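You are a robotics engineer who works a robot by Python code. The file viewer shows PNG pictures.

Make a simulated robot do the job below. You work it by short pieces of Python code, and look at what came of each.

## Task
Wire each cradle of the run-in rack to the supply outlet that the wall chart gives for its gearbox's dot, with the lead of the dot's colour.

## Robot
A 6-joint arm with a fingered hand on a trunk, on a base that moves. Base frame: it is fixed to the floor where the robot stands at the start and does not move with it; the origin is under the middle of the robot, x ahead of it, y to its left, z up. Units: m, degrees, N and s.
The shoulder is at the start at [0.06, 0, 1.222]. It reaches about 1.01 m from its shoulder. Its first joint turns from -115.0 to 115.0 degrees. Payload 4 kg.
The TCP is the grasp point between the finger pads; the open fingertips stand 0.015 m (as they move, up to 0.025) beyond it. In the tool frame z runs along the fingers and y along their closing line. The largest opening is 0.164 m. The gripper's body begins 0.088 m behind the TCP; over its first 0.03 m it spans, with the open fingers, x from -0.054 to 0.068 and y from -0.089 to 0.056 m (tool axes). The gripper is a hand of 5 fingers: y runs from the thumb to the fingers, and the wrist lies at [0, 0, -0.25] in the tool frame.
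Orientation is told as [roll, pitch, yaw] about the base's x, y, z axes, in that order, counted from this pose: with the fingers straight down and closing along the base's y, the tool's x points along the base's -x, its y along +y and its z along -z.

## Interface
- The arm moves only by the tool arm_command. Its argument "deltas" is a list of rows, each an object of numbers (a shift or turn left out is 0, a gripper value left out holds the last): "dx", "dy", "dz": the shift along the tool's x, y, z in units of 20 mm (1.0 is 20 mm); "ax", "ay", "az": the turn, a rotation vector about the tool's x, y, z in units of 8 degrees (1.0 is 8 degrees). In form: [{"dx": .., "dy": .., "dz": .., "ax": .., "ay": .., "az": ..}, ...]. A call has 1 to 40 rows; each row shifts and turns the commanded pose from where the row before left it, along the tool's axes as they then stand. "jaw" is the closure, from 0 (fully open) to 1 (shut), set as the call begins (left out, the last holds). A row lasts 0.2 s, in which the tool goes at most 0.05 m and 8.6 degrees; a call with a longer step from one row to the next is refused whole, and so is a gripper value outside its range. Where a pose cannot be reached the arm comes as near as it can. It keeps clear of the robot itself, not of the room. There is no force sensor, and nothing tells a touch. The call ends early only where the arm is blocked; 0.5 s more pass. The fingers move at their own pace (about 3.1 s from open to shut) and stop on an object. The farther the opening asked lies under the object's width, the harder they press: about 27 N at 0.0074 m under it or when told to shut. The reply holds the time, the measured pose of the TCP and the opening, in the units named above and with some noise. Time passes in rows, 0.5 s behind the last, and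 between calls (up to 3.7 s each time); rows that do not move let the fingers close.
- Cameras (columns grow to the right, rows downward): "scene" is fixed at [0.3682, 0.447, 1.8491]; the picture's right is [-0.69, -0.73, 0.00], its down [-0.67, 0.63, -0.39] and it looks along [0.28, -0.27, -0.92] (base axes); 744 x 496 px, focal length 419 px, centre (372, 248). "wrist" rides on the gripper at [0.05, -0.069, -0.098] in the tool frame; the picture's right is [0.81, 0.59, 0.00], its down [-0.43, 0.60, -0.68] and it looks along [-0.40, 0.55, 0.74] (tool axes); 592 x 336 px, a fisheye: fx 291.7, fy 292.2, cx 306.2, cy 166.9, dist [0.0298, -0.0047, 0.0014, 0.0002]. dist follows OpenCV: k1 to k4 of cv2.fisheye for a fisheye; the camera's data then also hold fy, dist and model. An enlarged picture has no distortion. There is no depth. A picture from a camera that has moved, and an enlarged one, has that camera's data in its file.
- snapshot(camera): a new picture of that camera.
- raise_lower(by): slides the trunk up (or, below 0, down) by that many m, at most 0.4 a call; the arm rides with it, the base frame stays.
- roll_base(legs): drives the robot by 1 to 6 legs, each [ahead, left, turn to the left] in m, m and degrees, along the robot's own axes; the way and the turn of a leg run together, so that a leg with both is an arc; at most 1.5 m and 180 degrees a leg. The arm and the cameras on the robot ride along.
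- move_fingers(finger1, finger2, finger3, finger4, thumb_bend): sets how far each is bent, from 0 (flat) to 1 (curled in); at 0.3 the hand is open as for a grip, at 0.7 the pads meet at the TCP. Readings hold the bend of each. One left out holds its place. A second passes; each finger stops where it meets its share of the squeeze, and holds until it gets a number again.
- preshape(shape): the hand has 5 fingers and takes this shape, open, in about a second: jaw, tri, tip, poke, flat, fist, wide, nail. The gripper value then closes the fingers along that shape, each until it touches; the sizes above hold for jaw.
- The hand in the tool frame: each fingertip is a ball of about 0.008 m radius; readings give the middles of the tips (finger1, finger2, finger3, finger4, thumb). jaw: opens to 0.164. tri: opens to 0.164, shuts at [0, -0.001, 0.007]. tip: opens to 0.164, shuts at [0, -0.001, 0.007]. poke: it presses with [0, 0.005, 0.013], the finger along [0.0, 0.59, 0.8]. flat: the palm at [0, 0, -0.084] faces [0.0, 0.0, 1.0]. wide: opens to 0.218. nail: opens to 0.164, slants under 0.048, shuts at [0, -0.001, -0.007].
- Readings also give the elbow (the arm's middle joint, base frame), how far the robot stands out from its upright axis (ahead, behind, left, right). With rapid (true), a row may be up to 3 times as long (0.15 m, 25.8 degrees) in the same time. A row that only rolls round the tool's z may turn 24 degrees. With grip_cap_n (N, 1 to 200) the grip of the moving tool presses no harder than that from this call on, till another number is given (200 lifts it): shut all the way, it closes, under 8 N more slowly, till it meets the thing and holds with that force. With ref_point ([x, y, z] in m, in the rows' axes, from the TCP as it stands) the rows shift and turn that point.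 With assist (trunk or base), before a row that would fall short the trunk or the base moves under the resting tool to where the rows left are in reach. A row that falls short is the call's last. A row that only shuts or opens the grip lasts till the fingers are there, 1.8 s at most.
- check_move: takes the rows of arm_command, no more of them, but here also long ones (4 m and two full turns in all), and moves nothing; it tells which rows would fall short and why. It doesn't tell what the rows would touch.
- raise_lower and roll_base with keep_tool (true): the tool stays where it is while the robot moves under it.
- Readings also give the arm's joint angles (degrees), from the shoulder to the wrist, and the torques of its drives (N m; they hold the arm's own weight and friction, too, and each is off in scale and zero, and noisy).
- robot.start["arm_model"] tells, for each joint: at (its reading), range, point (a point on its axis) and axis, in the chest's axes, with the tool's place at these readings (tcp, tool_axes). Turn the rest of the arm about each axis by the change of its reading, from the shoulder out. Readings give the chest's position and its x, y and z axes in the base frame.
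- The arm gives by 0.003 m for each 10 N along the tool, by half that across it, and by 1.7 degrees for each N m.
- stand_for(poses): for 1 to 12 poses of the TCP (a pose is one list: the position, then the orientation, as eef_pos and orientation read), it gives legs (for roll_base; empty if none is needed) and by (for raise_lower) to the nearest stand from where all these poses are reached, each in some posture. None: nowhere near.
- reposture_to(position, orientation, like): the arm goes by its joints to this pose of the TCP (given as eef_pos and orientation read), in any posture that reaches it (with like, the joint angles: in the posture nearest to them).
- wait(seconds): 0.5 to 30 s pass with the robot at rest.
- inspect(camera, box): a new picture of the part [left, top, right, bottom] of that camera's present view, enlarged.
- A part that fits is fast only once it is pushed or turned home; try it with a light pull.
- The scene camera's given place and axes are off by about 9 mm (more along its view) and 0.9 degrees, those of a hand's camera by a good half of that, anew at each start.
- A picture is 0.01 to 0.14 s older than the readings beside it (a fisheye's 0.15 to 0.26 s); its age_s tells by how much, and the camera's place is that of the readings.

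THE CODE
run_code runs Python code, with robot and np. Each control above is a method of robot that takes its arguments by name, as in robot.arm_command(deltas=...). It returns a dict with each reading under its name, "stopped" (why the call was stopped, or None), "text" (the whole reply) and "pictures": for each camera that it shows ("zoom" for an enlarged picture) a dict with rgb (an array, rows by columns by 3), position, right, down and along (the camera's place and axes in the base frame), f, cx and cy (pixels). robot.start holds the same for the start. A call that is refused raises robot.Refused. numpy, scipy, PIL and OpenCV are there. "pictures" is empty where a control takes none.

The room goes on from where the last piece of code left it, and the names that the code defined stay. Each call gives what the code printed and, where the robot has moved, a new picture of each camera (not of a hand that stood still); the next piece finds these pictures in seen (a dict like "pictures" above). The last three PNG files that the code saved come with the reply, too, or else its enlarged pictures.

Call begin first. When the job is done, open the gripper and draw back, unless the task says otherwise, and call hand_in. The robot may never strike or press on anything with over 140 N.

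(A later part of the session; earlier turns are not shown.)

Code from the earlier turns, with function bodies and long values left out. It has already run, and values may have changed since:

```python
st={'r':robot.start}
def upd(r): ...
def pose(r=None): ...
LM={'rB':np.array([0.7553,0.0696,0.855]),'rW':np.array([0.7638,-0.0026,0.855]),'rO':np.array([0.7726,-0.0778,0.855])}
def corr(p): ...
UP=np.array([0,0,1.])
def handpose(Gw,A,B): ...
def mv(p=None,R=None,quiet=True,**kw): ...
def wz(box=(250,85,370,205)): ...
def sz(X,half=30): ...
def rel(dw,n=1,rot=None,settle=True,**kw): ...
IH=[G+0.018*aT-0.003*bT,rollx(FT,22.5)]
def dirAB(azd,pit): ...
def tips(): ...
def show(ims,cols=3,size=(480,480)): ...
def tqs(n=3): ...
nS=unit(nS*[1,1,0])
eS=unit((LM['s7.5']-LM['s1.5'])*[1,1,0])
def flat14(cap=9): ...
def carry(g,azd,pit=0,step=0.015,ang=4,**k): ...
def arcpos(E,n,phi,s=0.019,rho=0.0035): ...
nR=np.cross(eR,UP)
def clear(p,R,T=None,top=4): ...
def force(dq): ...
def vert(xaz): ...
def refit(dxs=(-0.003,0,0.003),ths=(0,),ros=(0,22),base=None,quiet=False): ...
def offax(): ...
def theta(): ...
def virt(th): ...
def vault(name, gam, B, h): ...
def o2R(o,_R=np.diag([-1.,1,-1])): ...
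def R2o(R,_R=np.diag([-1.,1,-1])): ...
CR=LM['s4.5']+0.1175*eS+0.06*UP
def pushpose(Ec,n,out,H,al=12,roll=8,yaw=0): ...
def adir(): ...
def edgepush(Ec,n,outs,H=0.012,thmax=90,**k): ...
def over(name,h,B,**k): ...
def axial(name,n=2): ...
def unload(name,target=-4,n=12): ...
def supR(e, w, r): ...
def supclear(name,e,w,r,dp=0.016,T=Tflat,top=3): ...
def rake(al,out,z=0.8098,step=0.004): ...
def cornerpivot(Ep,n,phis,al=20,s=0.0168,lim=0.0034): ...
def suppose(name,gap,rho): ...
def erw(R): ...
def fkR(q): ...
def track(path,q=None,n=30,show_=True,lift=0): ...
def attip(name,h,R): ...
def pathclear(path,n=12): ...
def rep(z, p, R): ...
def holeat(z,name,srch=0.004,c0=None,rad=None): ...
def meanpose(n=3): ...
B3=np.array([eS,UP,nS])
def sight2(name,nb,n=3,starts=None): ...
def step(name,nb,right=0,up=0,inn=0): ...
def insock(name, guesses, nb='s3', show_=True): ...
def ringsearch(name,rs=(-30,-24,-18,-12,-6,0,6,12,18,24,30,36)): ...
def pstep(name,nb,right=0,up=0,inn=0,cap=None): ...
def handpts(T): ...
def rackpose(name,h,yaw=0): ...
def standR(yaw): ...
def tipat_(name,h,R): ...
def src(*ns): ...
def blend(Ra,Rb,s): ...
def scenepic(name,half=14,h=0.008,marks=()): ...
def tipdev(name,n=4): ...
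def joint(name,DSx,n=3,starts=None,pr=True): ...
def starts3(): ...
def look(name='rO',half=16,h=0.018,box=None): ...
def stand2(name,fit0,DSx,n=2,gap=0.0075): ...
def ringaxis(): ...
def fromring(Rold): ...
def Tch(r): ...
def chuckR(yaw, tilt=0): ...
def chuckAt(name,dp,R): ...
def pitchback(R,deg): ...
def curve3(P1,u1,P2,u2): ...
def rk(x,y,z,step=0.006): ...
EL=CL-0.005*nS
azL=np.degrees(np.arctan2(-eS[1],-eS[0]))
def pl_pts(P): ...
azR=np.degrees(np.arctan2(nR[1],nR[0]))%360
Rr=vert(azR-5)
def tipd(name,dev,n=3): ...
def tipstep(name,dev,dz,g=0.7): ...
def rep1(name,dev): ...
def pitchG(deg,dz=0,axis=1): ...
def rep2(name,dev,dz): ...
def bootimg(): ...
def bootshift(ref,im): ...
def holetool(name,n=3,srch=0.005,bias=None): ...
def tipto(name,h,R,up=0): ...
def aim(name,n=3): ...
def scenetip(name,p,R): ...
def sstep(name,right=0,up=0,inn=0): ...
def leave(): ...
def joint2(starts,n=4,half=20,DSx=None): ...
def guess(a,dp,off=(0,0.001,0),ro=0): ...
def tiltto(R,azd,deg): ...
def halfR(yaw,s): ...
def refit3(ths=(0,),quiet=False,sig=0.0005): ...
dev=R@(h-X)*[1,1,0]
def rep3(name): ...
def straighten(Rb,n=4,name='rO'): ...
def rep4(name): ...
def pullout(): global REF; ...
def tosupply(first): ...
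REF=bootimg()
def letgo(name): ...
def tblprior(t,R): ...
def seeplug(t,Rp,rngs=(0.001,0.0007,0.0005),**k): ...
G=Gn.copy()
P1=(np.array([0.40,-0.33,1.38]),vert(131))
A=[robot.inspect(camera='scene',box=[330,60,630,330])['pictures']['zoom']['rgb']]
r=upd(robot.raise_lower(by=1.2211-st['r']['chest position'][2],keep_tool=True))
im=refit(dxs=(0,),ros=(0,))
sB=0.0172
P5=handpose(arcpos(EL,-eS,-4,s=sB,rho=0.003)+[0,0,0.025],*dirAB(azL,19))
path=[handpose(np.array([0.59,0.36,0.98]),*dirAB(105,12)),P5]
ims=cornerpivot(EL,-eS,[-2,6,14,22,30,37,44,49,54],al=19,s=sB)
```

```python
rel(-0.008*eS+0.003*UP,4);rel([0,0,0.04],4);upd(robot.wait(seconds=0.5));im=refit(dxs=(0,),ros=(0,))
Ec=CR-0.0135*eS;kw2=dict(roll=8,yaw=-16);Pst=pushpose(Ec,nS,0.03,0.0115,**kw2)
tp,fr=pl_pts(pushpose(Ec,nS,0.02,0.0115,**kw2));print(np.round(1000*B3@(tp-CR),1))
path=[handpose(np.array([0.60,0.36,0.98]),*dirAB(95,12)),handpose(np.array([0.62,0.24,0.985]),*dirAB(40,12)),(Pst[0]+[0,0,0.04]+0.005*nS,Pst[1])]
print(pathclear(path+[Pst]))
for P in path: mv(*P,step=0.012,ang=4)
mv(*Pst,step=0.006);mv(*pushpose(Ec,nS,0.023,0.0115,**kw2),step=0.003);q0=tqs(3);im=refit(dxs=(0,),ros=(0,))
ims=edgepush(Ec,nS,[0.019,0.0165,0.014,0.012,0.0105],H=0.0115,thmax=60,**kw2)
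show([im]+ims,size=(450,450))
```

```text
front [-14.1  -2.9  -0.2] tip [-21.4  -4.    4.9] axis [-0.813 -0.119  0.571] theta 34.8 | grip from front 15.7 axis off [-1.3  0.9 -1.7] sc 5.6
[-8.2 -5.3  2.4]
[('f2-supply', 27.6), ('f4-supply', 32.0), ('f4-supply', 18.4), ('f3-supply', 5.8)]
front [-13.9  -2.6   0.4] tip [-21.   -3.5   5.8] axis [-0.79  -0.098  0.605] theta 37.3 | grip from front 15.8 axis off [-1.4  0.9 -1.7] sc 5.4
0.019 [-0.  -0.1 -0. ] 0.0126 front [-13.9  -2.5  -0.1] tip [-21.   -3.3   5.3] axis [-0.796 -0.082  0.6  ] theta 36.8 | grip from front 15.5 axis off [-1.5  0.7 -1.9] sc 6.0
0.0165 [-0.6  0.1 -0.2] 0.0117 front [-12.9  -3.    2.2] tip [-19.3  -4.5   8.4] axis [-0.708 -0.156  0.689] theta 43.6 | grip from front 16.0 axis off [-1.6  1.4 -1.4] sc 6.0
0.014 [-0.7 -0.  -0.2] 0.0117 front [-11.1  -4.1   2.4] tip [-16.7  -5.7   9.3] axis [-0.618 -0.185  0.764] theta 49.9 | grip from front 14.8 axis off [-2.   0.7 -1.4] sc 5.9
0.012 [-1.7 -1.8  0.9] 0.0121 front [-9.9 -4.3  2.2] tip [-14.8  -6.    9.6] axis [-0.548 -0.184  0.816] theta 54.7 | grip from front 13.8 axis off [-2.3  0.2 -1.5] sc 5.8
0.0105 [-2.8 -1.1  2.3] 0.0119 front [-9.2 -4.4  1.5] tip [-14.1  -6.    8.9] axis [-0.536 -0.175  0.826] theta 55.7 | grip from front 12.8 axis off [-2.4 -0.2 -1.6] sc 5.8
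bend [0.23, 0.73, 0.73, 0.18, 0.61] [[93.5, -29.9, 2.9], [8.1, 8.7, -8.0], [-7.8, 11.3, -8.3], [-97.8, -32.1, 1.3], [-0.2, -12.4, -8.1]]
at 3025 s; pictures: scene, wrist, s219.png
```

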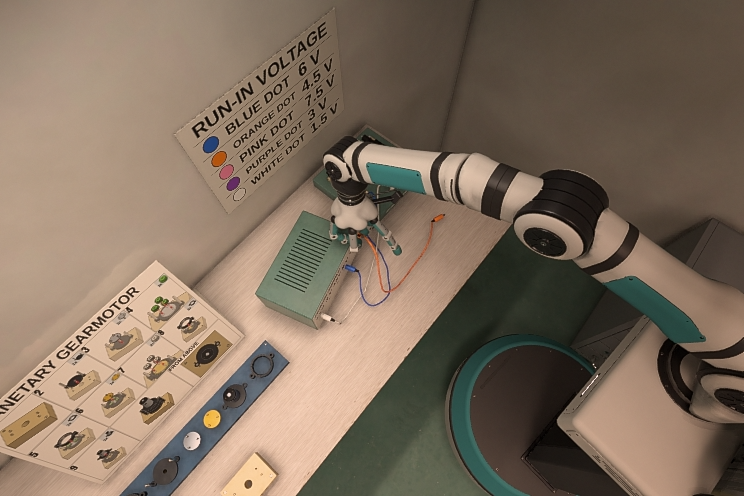

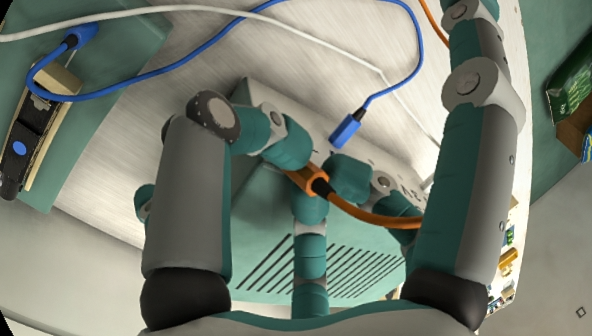

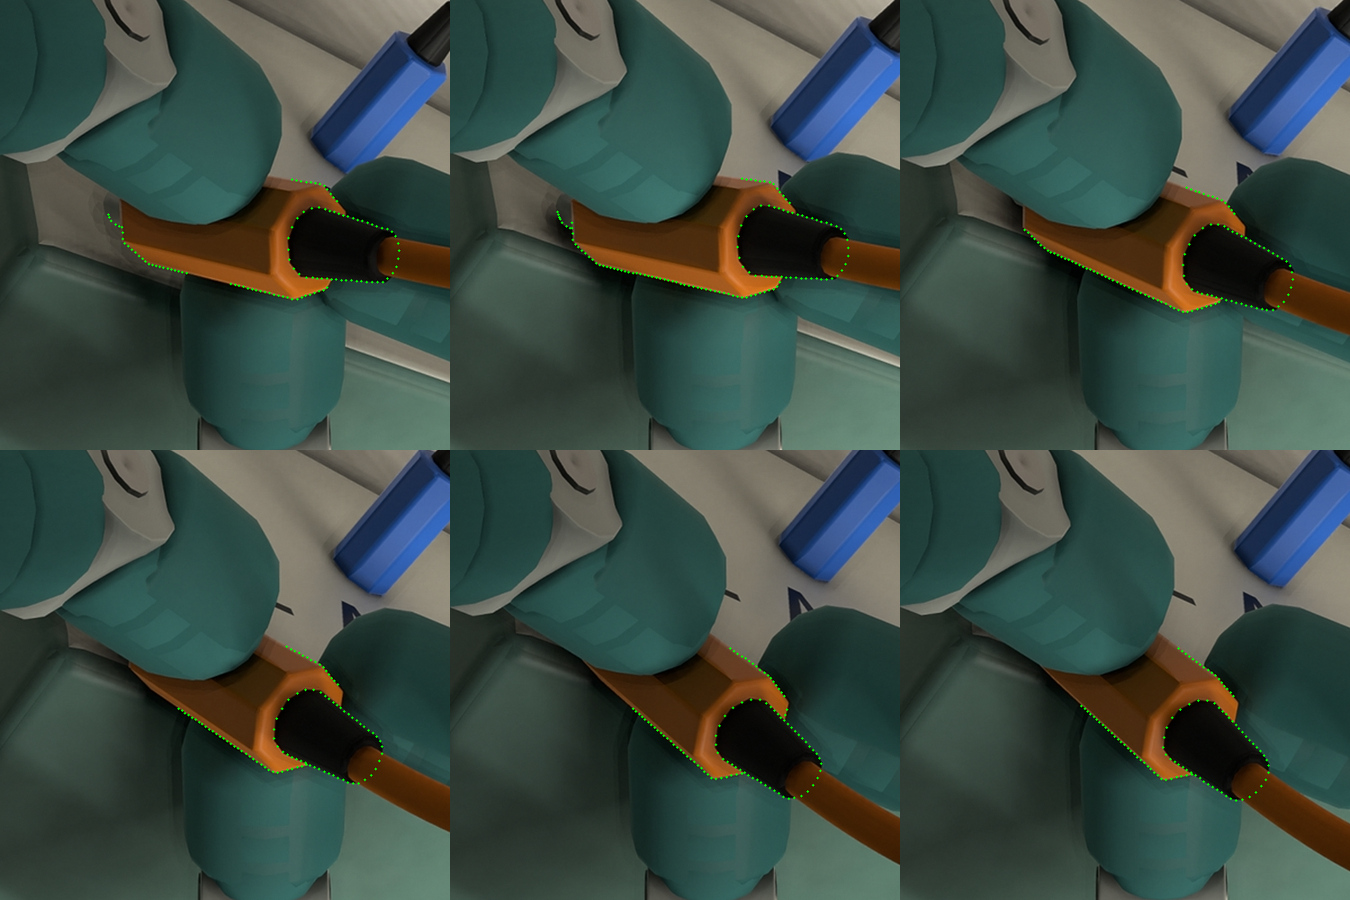

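```python
mv(*pushpose(Ec,nS,0.015,0.0118,**kw2),step=0.002);mv(*pushpose(Ec,nS,0.014,0.0152,**kw2),step=0.002);q0=tqs(3);im=refit(dxs=(0,),ros=(0,))
p,R=meanpose(3);tp,fr=pl_pts((p,R));print('tip',np.round(1000*B3@(tp-CR),1),'front',np.round(1000*B3@(fr-CR),1))
ims=[]
for o_ in (0.011,0.0093,0.0076,0.006,0.0045,0.003):
    ims+=edgepush(Ec,nS,[o_],H=0.0152,thmax=76,**kw2)
    if theta()>75 or np.linalg.norm(offax())>0.0034 or (IH[0]-G)@IH[1][:,0]<0.0112: break
show([im]+ims,cols=4,size=(420,420))
```

```text
front [-10.5  -4.2   1.7] tip [-15.7  -6.    8.8] axis [-0.585 -0.199  0.786] theta 51.8 | grip from front 13.8 axis off [-2.4  0.5 -1.7] sc 6.1
tip [-7.4 -5.5  1.6] front [-9.1  2.7  4.9]
0.011 [-0.2  0.   0.1] 0.0112 front [-10.4  -4.1   1.9] tip [-15.5  -5.9   9.1] axis [-0.568 -0.194  0.8  ] theta 53.1 | grip from front 13.8 axis off [-2.5  0.6 -1.6] sc 6.0
bend [0.19, 0.73, 0.73, 0.15, 0.62] [[98.0, -31.8, 0.9], [8.4, 10.1, -8.3], [-9.0, 11.8, -8.1], [-101.3, -32.5, -1.6], [-0.2, -12.4, -8.1]]
0.0093 [-1.  -0.6  0.2] 0.0112 front [-8.2 -3.1  3.8] tip [-11.9  -4.5  11.9] axis [-0.406 -0.153  0.901] theta 64.3 | grip from front 13.7 axis off [-2.7  1.  -1. ] sc 5.9
bend [0.18, 0.74, 0.73, 0.15, 0.62] [[98.8, -32.0, -1.0], [7.5, 10.3, -8.3], [-7.5, 11.4, -7.4], [-101.3, -32.5, -1.6], [-0.2, -12.4, -8.1]]
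0.0076 [-0.6 -0.1 -0.6] 0.0105 front [-5.9 -2.6  4.2] tip [-8.3 -3.5 12.8] axis [-0.265 -0.104  0.959] theta 73.5 | grip from front 12.8 axis off [-2.5  0.7 -0.6] sc 5.9
bend [0.21, 0.74, 0.73, 0.16, 0.62] [[96.2, -31.2, 1.0], [7.7, 8.7, -7.3], [-8.1, 10.7, -6.9], [-100.5, -32.4, 0.4], [-0.2, -12.4, -8.1]]
0.006 [-0.5 -0.2 -0.7] 0.011 front [-4.6 -2.6  4.3] tip [-6.4 -3.4 13.1] axis [-0.19  -0.086  0.978] theta 78.0 | grip from front 12.4 axis off [-2.3  0.4 -0.4] sc 5.9
stop
bend [0.23, 0.74, 0.73, 0.15, 0.62] [[95.1, -30.6, 2.3], [6.7, 8.7, -8.9], [-8.1, 10.8, -8.2], [-101.4, -32.7, -1.5], [-0.2, -12.4, -8.1]]
at 3038 s; pictures: scene, wrist, s220.png
```

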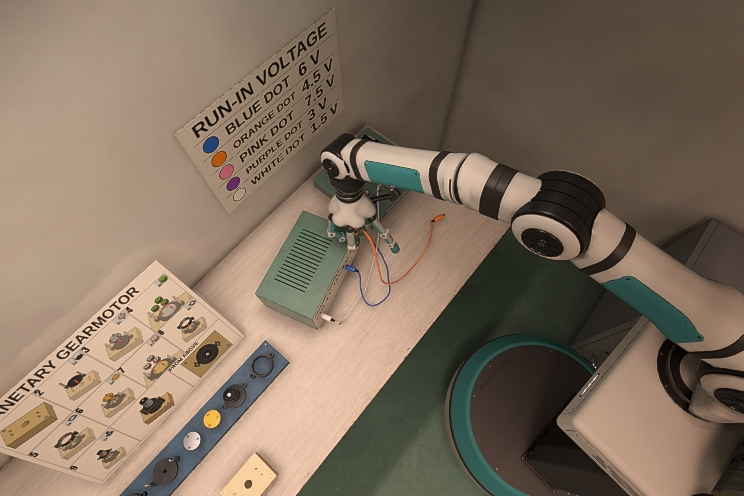

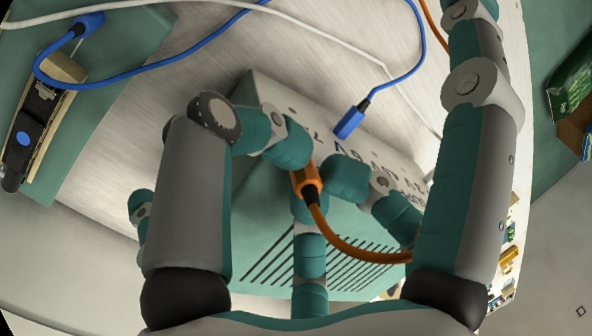

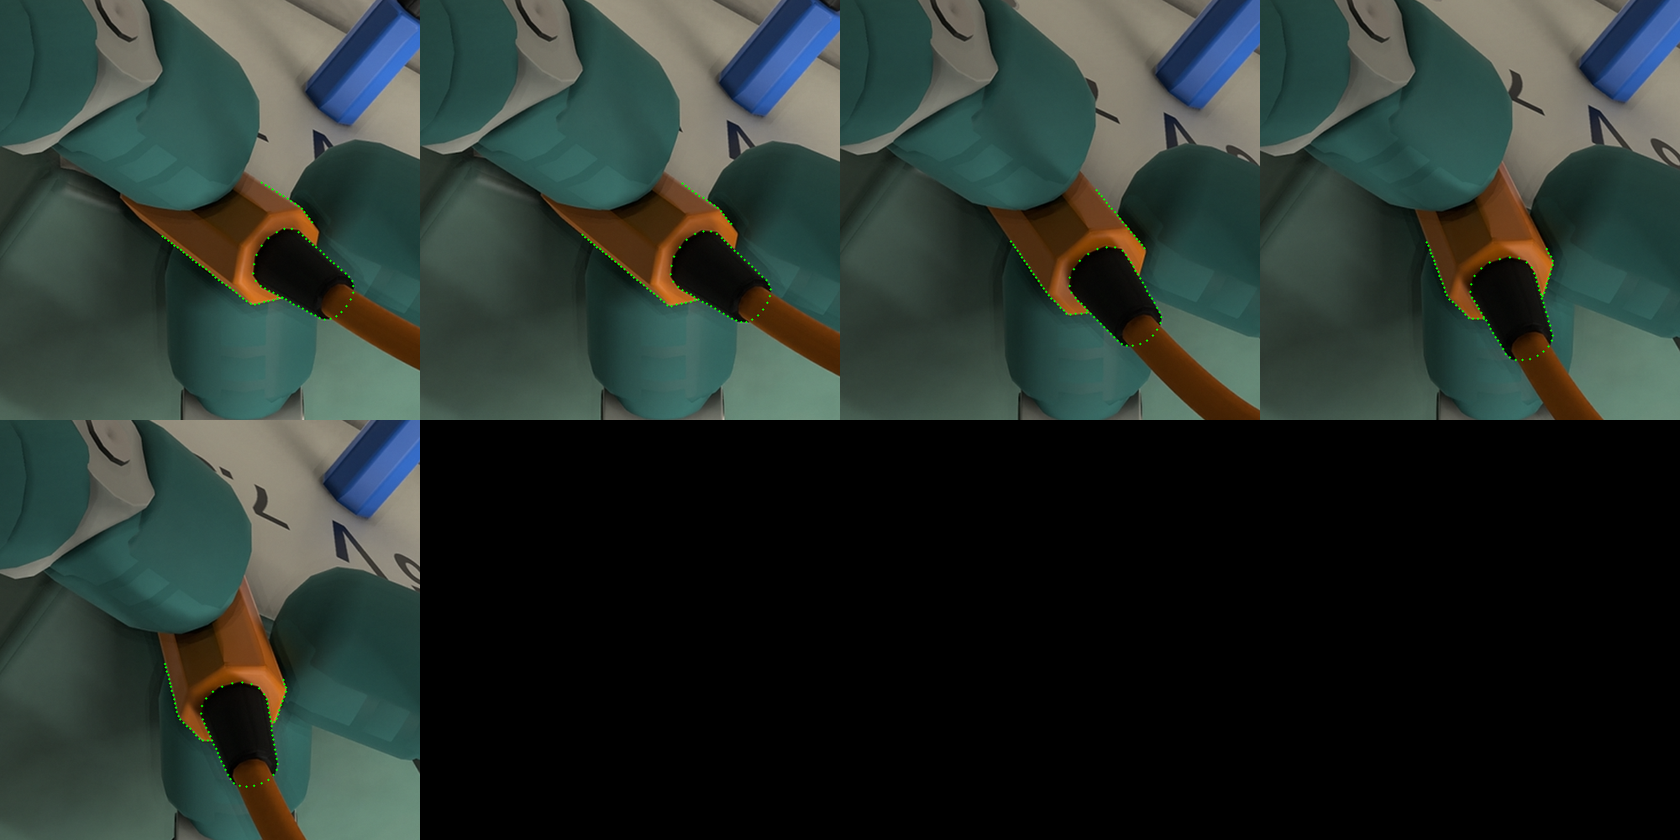

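```python
rel(0.008*nS,3);rel([0,0,0.05]+0.01*nS,5);im=refit(dxs=(0,),ros=(0,))
def torack():
    global dev,q0,REF
    Rr_=vert(azR-7)
    path=[(np.array([0.685,0.10,0.98]),vert(azR)),(np.array([0.73,-0.05,0.96]),Rr_),tipat_('rO',0.04,Rr_),tipat_('rO',0.028,Rr_)];print(pathclear(path))
    for P in path: mv(*P,step=0.010,ang=3)
    upd(robot.wait(seconds=1));im=refit(dxs=(0,),ros=(0,));tipT=IH[0]+0.009*IH[1][:,0];ds=[]
    for i in range(2):
        h,X,s,im2,p,R=holetool('rO',n=4);d=R@(h-tipT);ds.append(d);print('hole from tip',np.round(1000*d,1),'%.2f'%s,'dev',np.round(1000*R@(h-X),1))
    dev=R@(h-X)*[1,1,0];return np.mean(ds,0),[im,im2,robot.inspect(camera='scene',box=[330,130,500,330])['pictures']['zoom']['rgb']]
d,ims=torack();show([im]+ims,cols=4,size=(450,450))
```

```text
front [-5.  -2.6  4.2] tip [-6.9 -3.3 13. ] axis [-0.21  -0.081  0.974] theta 77.0 | grip from front 12.5 axis off [-2.3  0.4 -0.5] sc 5.8
[('f4-supply', 45.5), ('f4-cradlerO', 83.0), ('f4-cradlerO', 22.0), ('f4-cradlerO', 14.6)]
front [-5.9 -2.1  4.4] tip [-8.3 -2.9 13. ] axis [-0.265 -0.095  0.96 ] theta 73.7 | grip from front 13.0 axis off [-2.5  1.2 -0.6] sc 5.5
hole from tip [ -1.6   0.7 -30.4] 0.69 dev [-0.8  0.7  0. ]
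hole from tip [ -1.6   0.7 -30.4] 0.69 dev [-0.8  0.7 -0. ]
at 3058 s; pictures: scene, wrist, s221.png
```

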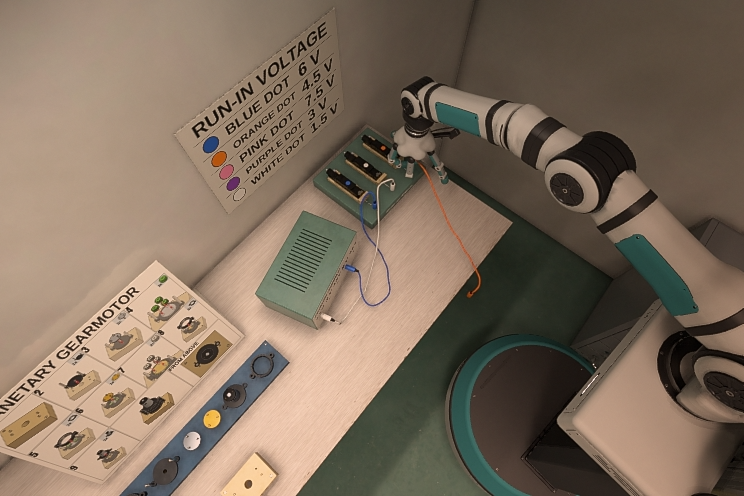

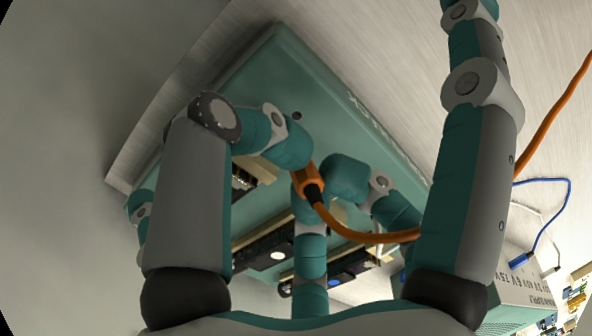

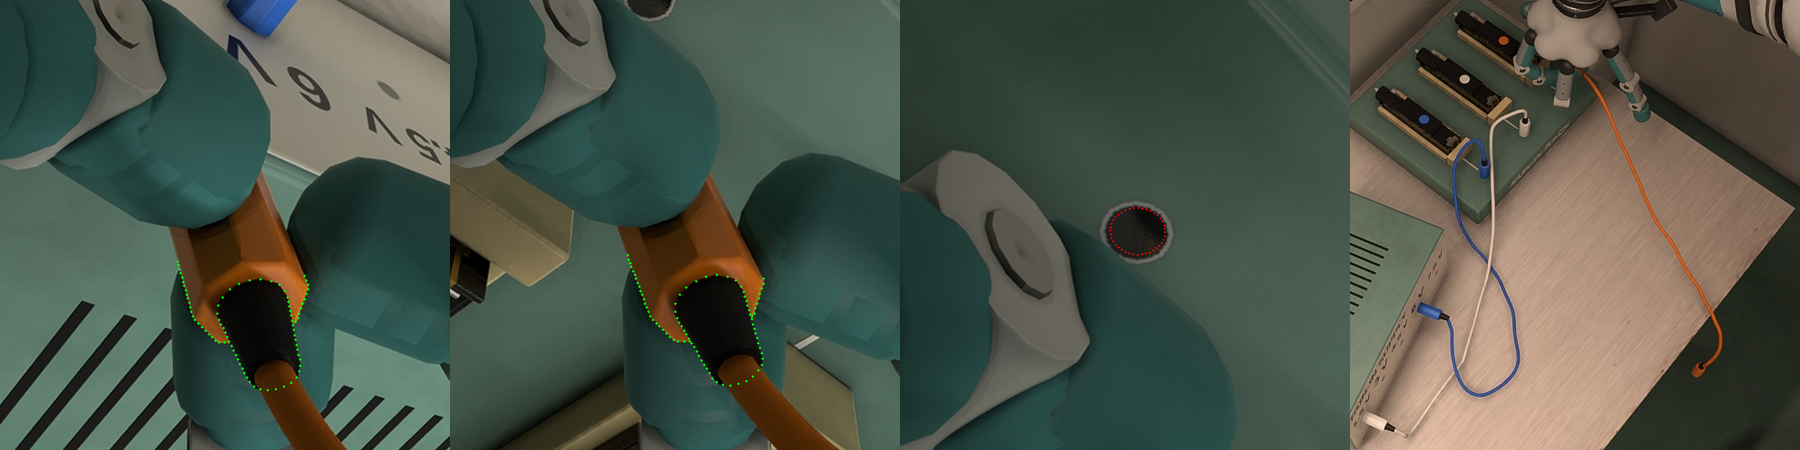

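```python
aw=pose()[1]@IH[1][:,0];rel([d[0]+0.002*aw[0],d[1]+0.002*aw[1],d[2]+0.006],6);q0=tqs(3);ims=[]
for i in range(8):
    rel([0,0,-0.0015]);d,f,im=rep1('rO',dev);ims.append(im)
    if f[2]>2.2 or d[2]<-0.002: break
show(ims[-4:],cols=4,size=(450,450))
```

```text
tip [0.4 1.4 3.4] F [ 0.1 -0.1 -0.2] ih [-5.6 -2.2  4.3] [-0.25 -0.09  0.97] sc 5.7 op 0.0108 [('f4-cradlerO', 7.4), ('f4-rack', 7.6)]
tip [0.4 0.8 2.3] F [ 0.1 -0.1  0. ] ih [-6.  -2.   4.3] [-0.26 -0.08  0.96] sc 5.7 op 0.0108 [('f4-rack', 6.5), ('f4-cradlerO', 7.9)]
tip [-0.6 -0.8  1. ] F [-0.9 -1.3  0.7] ih [-4.7 -2.7  4. ] [-0.18 -0.12  0.98] sc 5.4 op 0.0109 [('f4-rack', 5.1), ('f4-cradlerO', 8.3)]
tip [-0.6 -0.6  0.9] F [-0.7 -1.6  1.9] ih [-4.8 -2.5  3.7] [-0.2  -0.14  0.97] sc 5.5 op 0.0113 [('f4-rack', 4.6), ('f4-cradlerO', 8.0)]
tip [-1.2 -0.5  1.9] F [-0.9 -1.6  3.8] ih [-5.1 -2.5  3.4] [-0.21 -0.13  0.97] sc 5.7 op 0.0112 [('f4-rack', 5.3), ('f4-cradlerO', 8.1)]
at 3080 s; pictures: scene, wrist, s222.png
```

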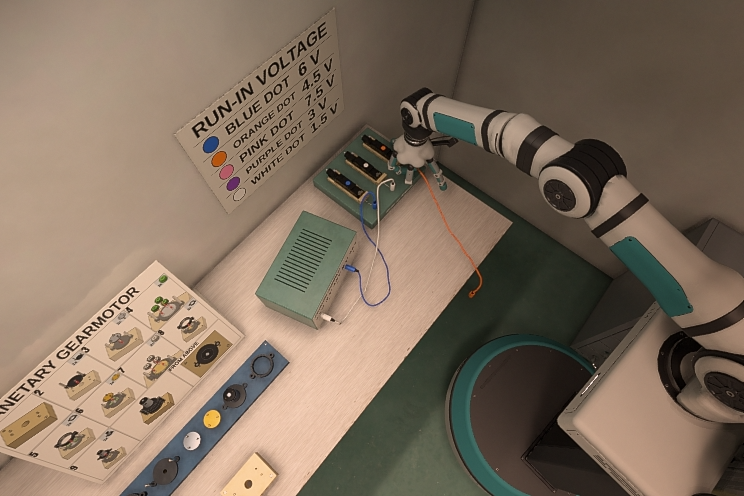

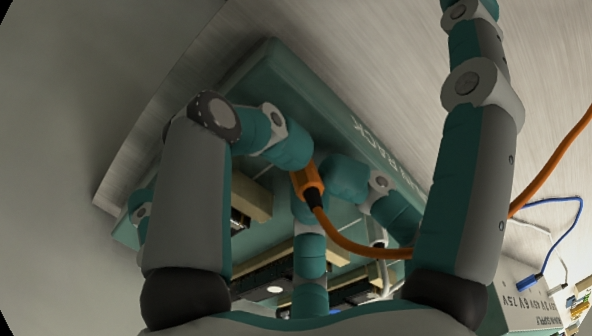

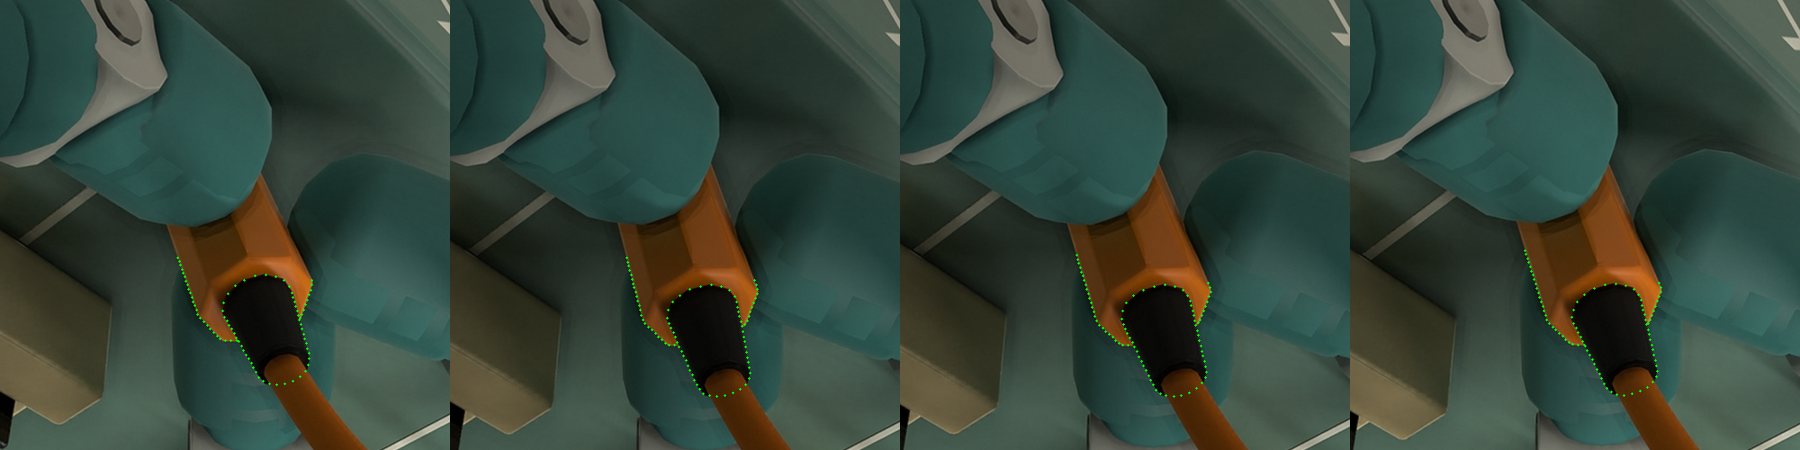

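```python
ims=[]
for i in range(4):
    aw=pose()[1]@IH[1][:,0];rel([0.010*aw[0],0.010*aw[1],0.0004 if f[2]>3 else 0]);d,f,im=rep1('rO',dev);ims.append(im);print('   off',np.round(1000*offax(),1))
show(ims,cols=4,size=(450,450))
```

```text
tip [-0.2 -0.8  0.6] F [-1.1 -0.8  2.6] ih [-3.7 -2.5  2.9] [-0.13 -0.09  0.99] sc 5.5 op 0.0114 [('f4-rack', 3.5), ('f3-blockrO', 8.0)]
   off [-2.3  0.5 -0.3]
tip [-0.5 -0.3  1.6] F [-1.2 -0.5  2.9] ih [-2.8 -1.9  2.4] [-0.08 -0.07  0.99] sc 5.5 op 0.0104 [('f4-rack', 4.3), ('f3-blockrO', 7.0)]
   off [-2.   0.8 -0.1]
tip [-0.4 -0.4  0.6] F [-1.   0.4  1.3] ih [-2.5 -1.1  3.1] [-0.01 -0.02  1.  ] sc 5.4 op 0.01 [('f4-rack', 3.9), ('f3-blockrO', 5.5)]
   off [-2.4  1.1 -0. ]
tip [-0.4 -0.1  0.5] F [-1.   0.3  0.9] ih [-2.5 -0.8  3.1] [-0.02 -0.    1.  ] sc 5.5 op 0.0107 [('f4-rack', 3.8), ('f3-blockrO', 5.4)]
   off [-2.2  1.2 -0. ]
at 3094 s; pictures: scene, wrist, s223.png
```

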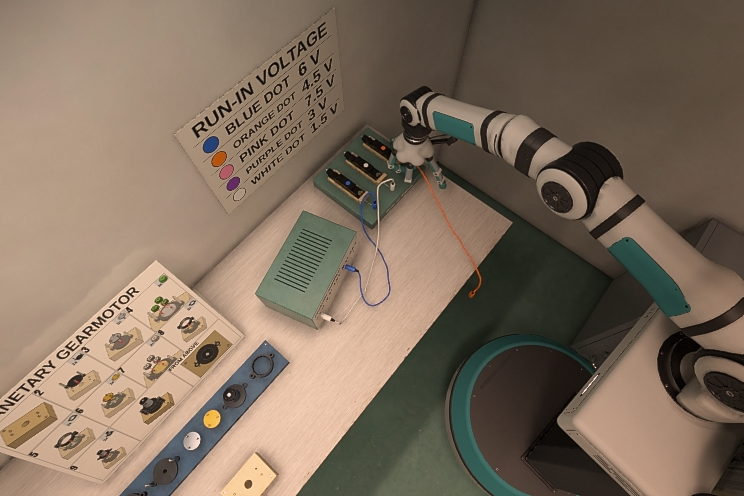

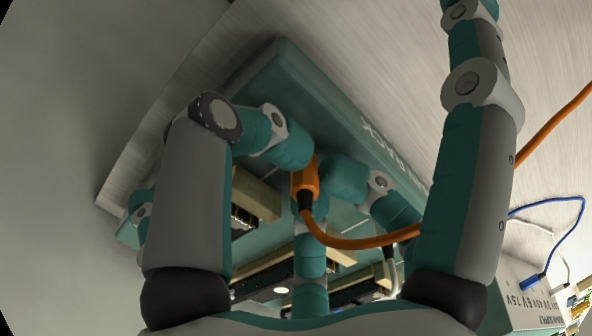

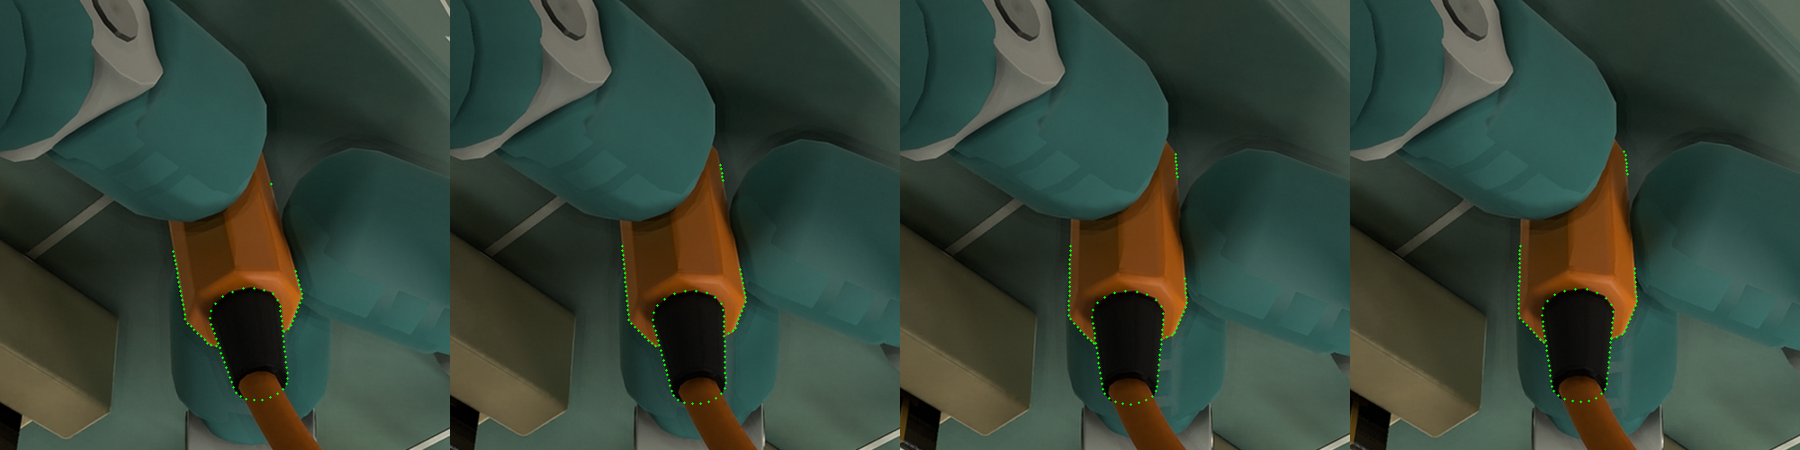

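```python
rel([0,0,-0.0012]);ims=[];ok=True
for cap in (12,20,27):
    upd(robot.arm_command(deltas=[{}]*3,jaw=1.0,grip_cap_n=cap));d,f,im=rep1('rO',dev);ims.append(im);print('   off',np.round(1000*offax(),1))
    if np.linalg.norm(offax())>0.0036: ok=False;break
if ok:
    flat14(cap=27);tips();d,f,im=rep1('rO',dev);z0=IH[0][2]
    for i in range(10):
        rel([0,0,-0.002]);d,f,im=rep1('rO',dev);ims.append(im)
        if f[2]>16 or (d[2]<-0.0065 and f[2]>11) or np.linalg.norm(offax())>0.0045 or z0-IH[0][2]>0.0045: break
show(ims[:3]+ims[-2:],cols=5,size=(360,360));tips()
```

```text
tip [-0.7 -1.3 -0.4] F [0.4 0.7 2.1] ih [-2.7 -0.5  2.6] [-0.03  0.    1.  ] sc 5.4 op 0.0105 [('f4-rack', -2.0), ('f3-blockrO', 5.3)]
   off [-2.4  1.5 -0.1]
tip [-0.7 -1.4 -0.4] F [0.5 0.4 2.6] ih [-2.7 -0.4  2.8] [-0.02  0.    1.  ] sc 5.5 op 0.0091 [('f4-rack', -1.8), ('f3-blockrO', 5.2)]
   off [-2.5  1.6 -0.1]
tip [-1.  -1.7 -0.3] F [0.7 0.3 2.3] ih [-2.5 -0.5  2.7] [-0.02 -0.    1.  ] sc 5.5 op 0.0089 [('f4-rack', -1.8), ('f3-blockrO', 5.1)]
   off [-2.3  1.5 -0. ]
bend [0.03, 0.75, 0.73, 0.0, 0.62] [[110.6, -36.5, -11.4], [5.8, 8.3, -9.4], [-8.2, 12.2, -7.6], [-114.2, -36.7, -12.2], [-0.2, -11.4, -8.7]]
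tip [ 0.1 -0.4 -0.5] F [ 0.4 -0.3  2.8] ih [-2.6 -0.   2.8] [-0.02 -0.02  1.  ] sc 5.2 op 0.099 [('f3-blockrO', 4.4), ('f3-rack', 9.1)]
tip [-0.3 -0.2 -2.1] F [-1.5  0.5  4.7] ih [-2.6  0.3  2.8] [-0.01 -0.01  1.  ] sc 5.4 op 0.099 [('f3-blockrO', 4.3), ('f3-rack', 7.4)]
tip [-0.8  0.1 -1.8] F [-1.3 -0.4  7. ] ih [-2.6  0.3  2.7] [-0.   -0.01  1.  ] sc 5.4 op 0.099 [('f3-blockrO', 4.9), ('f3-rack', 7.6)]
tip [-0.4  0.2 -2.5] F [-2.4 -0.3  9.1] ih [-2.5  0.4  2.5] [ 0.01 -0.01  1.  ] sc 5.2 op 0.0994 [('f3-blockrO', 4.3), ('f3-rack', 6.7)]
tip [-0.1  0.3 -3.3] F [-1.8 -1.6 11.3] ih [-2.5  0.5  2.3] [ 0.01 -0.02  1.  ] sc 5.6 op 0.0994 [('f3-blockrO', 4.1), ('f3-rack', 5.7)]
tip [-0.2  0.1 -7.4] F [-3.3 -1.9  9.3] ih [-2.5  0.5  2.3] [ 0.01 -0.01  1.  ] sc 5.4 op 0.0994 [('f3-rack', 1.6), ('th-rack', 2.5)]
tip [-0.2  0.  -7.5] F [-3.3 -3.  12.3] ih [-2.5  0.5  2.2] [ 0.01 -0.01  1.  ] sc 5.5 op 0.0991 [('th-rack', 1.4), ('f3-rack', 1.4)]
bend [0.03, 0.74, 0.73, 0.0, 0.62] [[110.6, -36.5, -11.4], [5.4, 8.7, -9.0], [-8.2, 12.2, -7.6], [-116.0, -38.4, -14.1], [-0.8, -10.9, -7.7]]
at 3132 s; pictures: scene, wrist, s224.png
```

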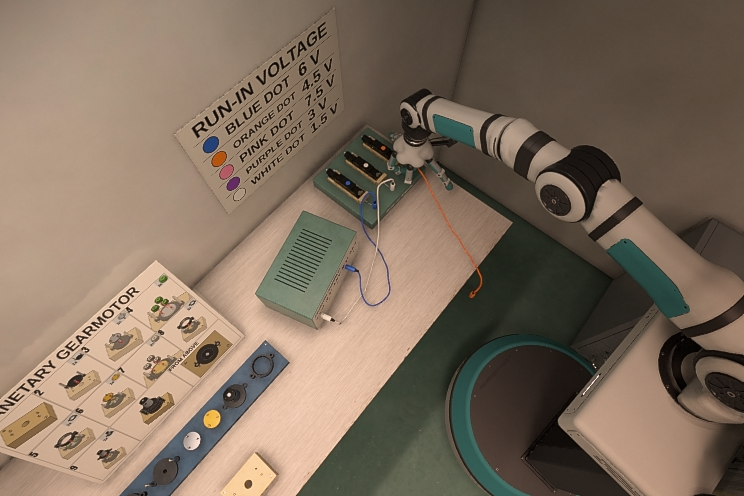

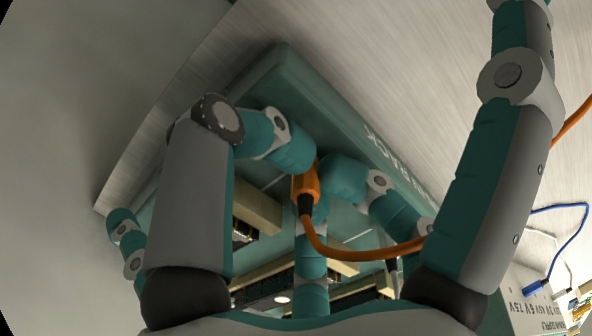

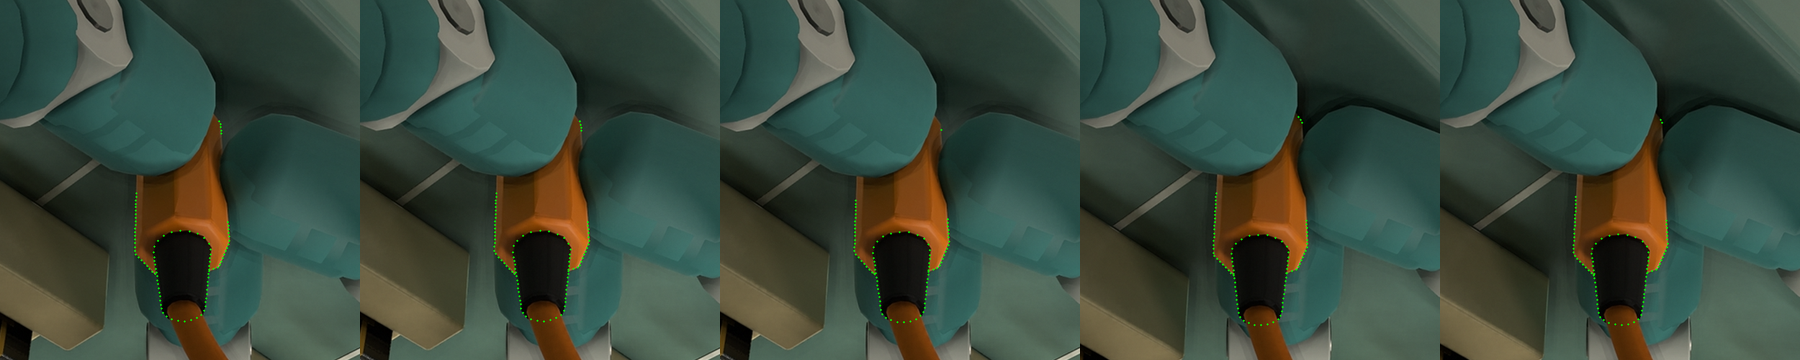

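```python
f=unload('rO',target=0)
upd(robot.arm_command(deltas=[{}]*5,jaw=0.87,grip_cap_n=5));print(np.round(force(tqs(2)-q0),1))
rel([0,0,0.012],3);rel([0,0,0.02],3);upd(robot.arm_command(deltas=[{}]*4,jaw=0.7,grip_cap_n=200));rel([0,0,0.06],5);A=[wz((200,20,440,260))['rgb']]
mv(np.array([0.77,-0.075,1.02]),Rr);upd(robot.preshape(shape='jaw'));upd(robot.arm_command(deltas=[{}]*12,jaw=0.79,grip_cap_n=200));upd(robot.wait(seconds=1))
mv(np.array([0.77,-0.075,1.02]),vert(100));Rc=chuckR(-90);mv(np.array([0.78,-0.075,1.0]),Rc);mv(*chuckAt('rO',0.11,Rc),step=0.012);upd(robot.wait(seconds=1))
W4=corr(wz((200,10,380,190)));S4=corr(sz(LM['rO']+0.03*UP+0.03*nR,36))
show(A+[W4['rgb'],S4['rgb']],size=(592,592))
```

```text
pos 3.7 F n 12.5 e1 2.5 e2 3.9 0.0991
   pos 3.9 F n 5.4 e1 0.6 e2 1.1 0.0993
   pos 4.1 F n 0.6 e1 1.5 e2 -0.2 0.0993
[0.  0.1 0.1]
at 3164 s; pictures: scene, wrist, s225.png
```

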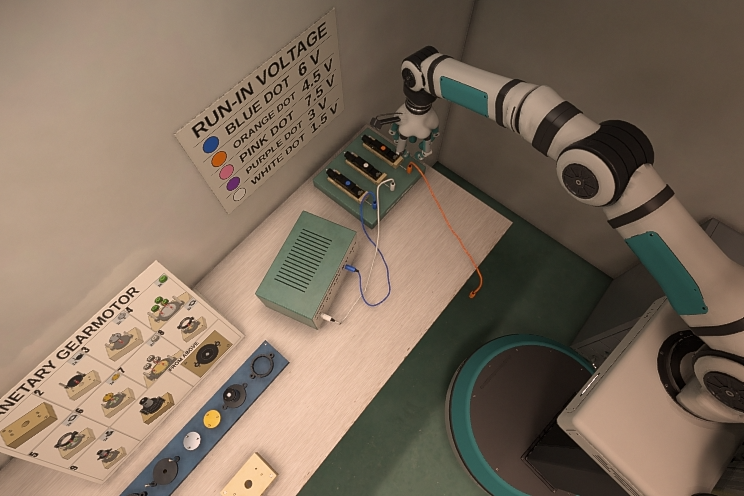

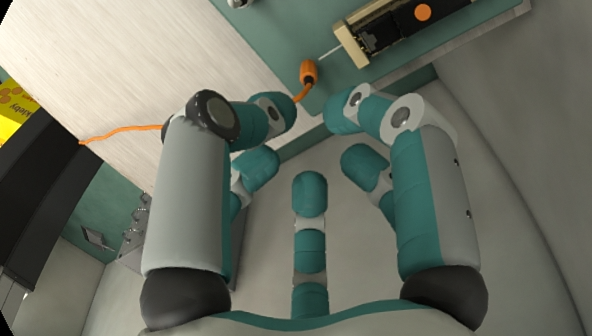

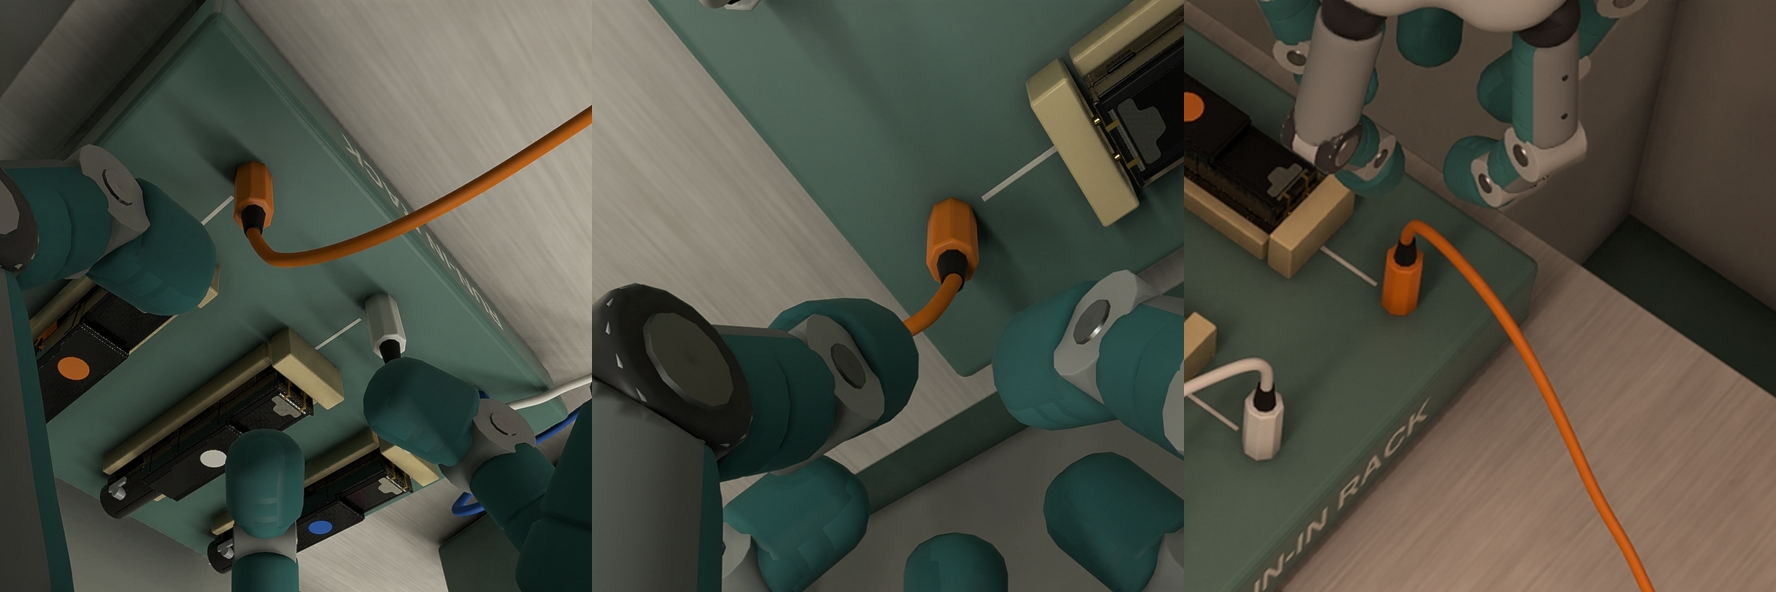

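```python
Rc=chuckR(-123);mv(*chuckAt('rO',0.09,Rc),step=0.01);mv(*chuckAt('rO',0.06,Rc),step=0.008);q0=tqs(2);ims=[wz((230,60,390,220))['rgb']]
for dp_ in (0.045,0.032):
    mv(*chuckAt('rO',dp_,Rc),step=0.004);f=force(tqs(2)-q0);print(dp_,np.round(f,1),clear(*pose(),top=2));ims.append(wz((230,80,390,240))['rgb'])
ims.append(sz(LM['rO']+0.025*UP,28)['rgb']);show(ims,cols=4,size=(450,450))
```

```text
0.045 [ 0.  -0.2  0.1] [('f1-blockrO', 16.0), ('f1-cradlerO', 16.3)]
0.032 [-0.  -0.1 -0. ] [('f1-blockrO', 6.5), ('f1-cradlerO', 8.7)]
at 3172 s; pictures: scene, wrist, s226.png
```

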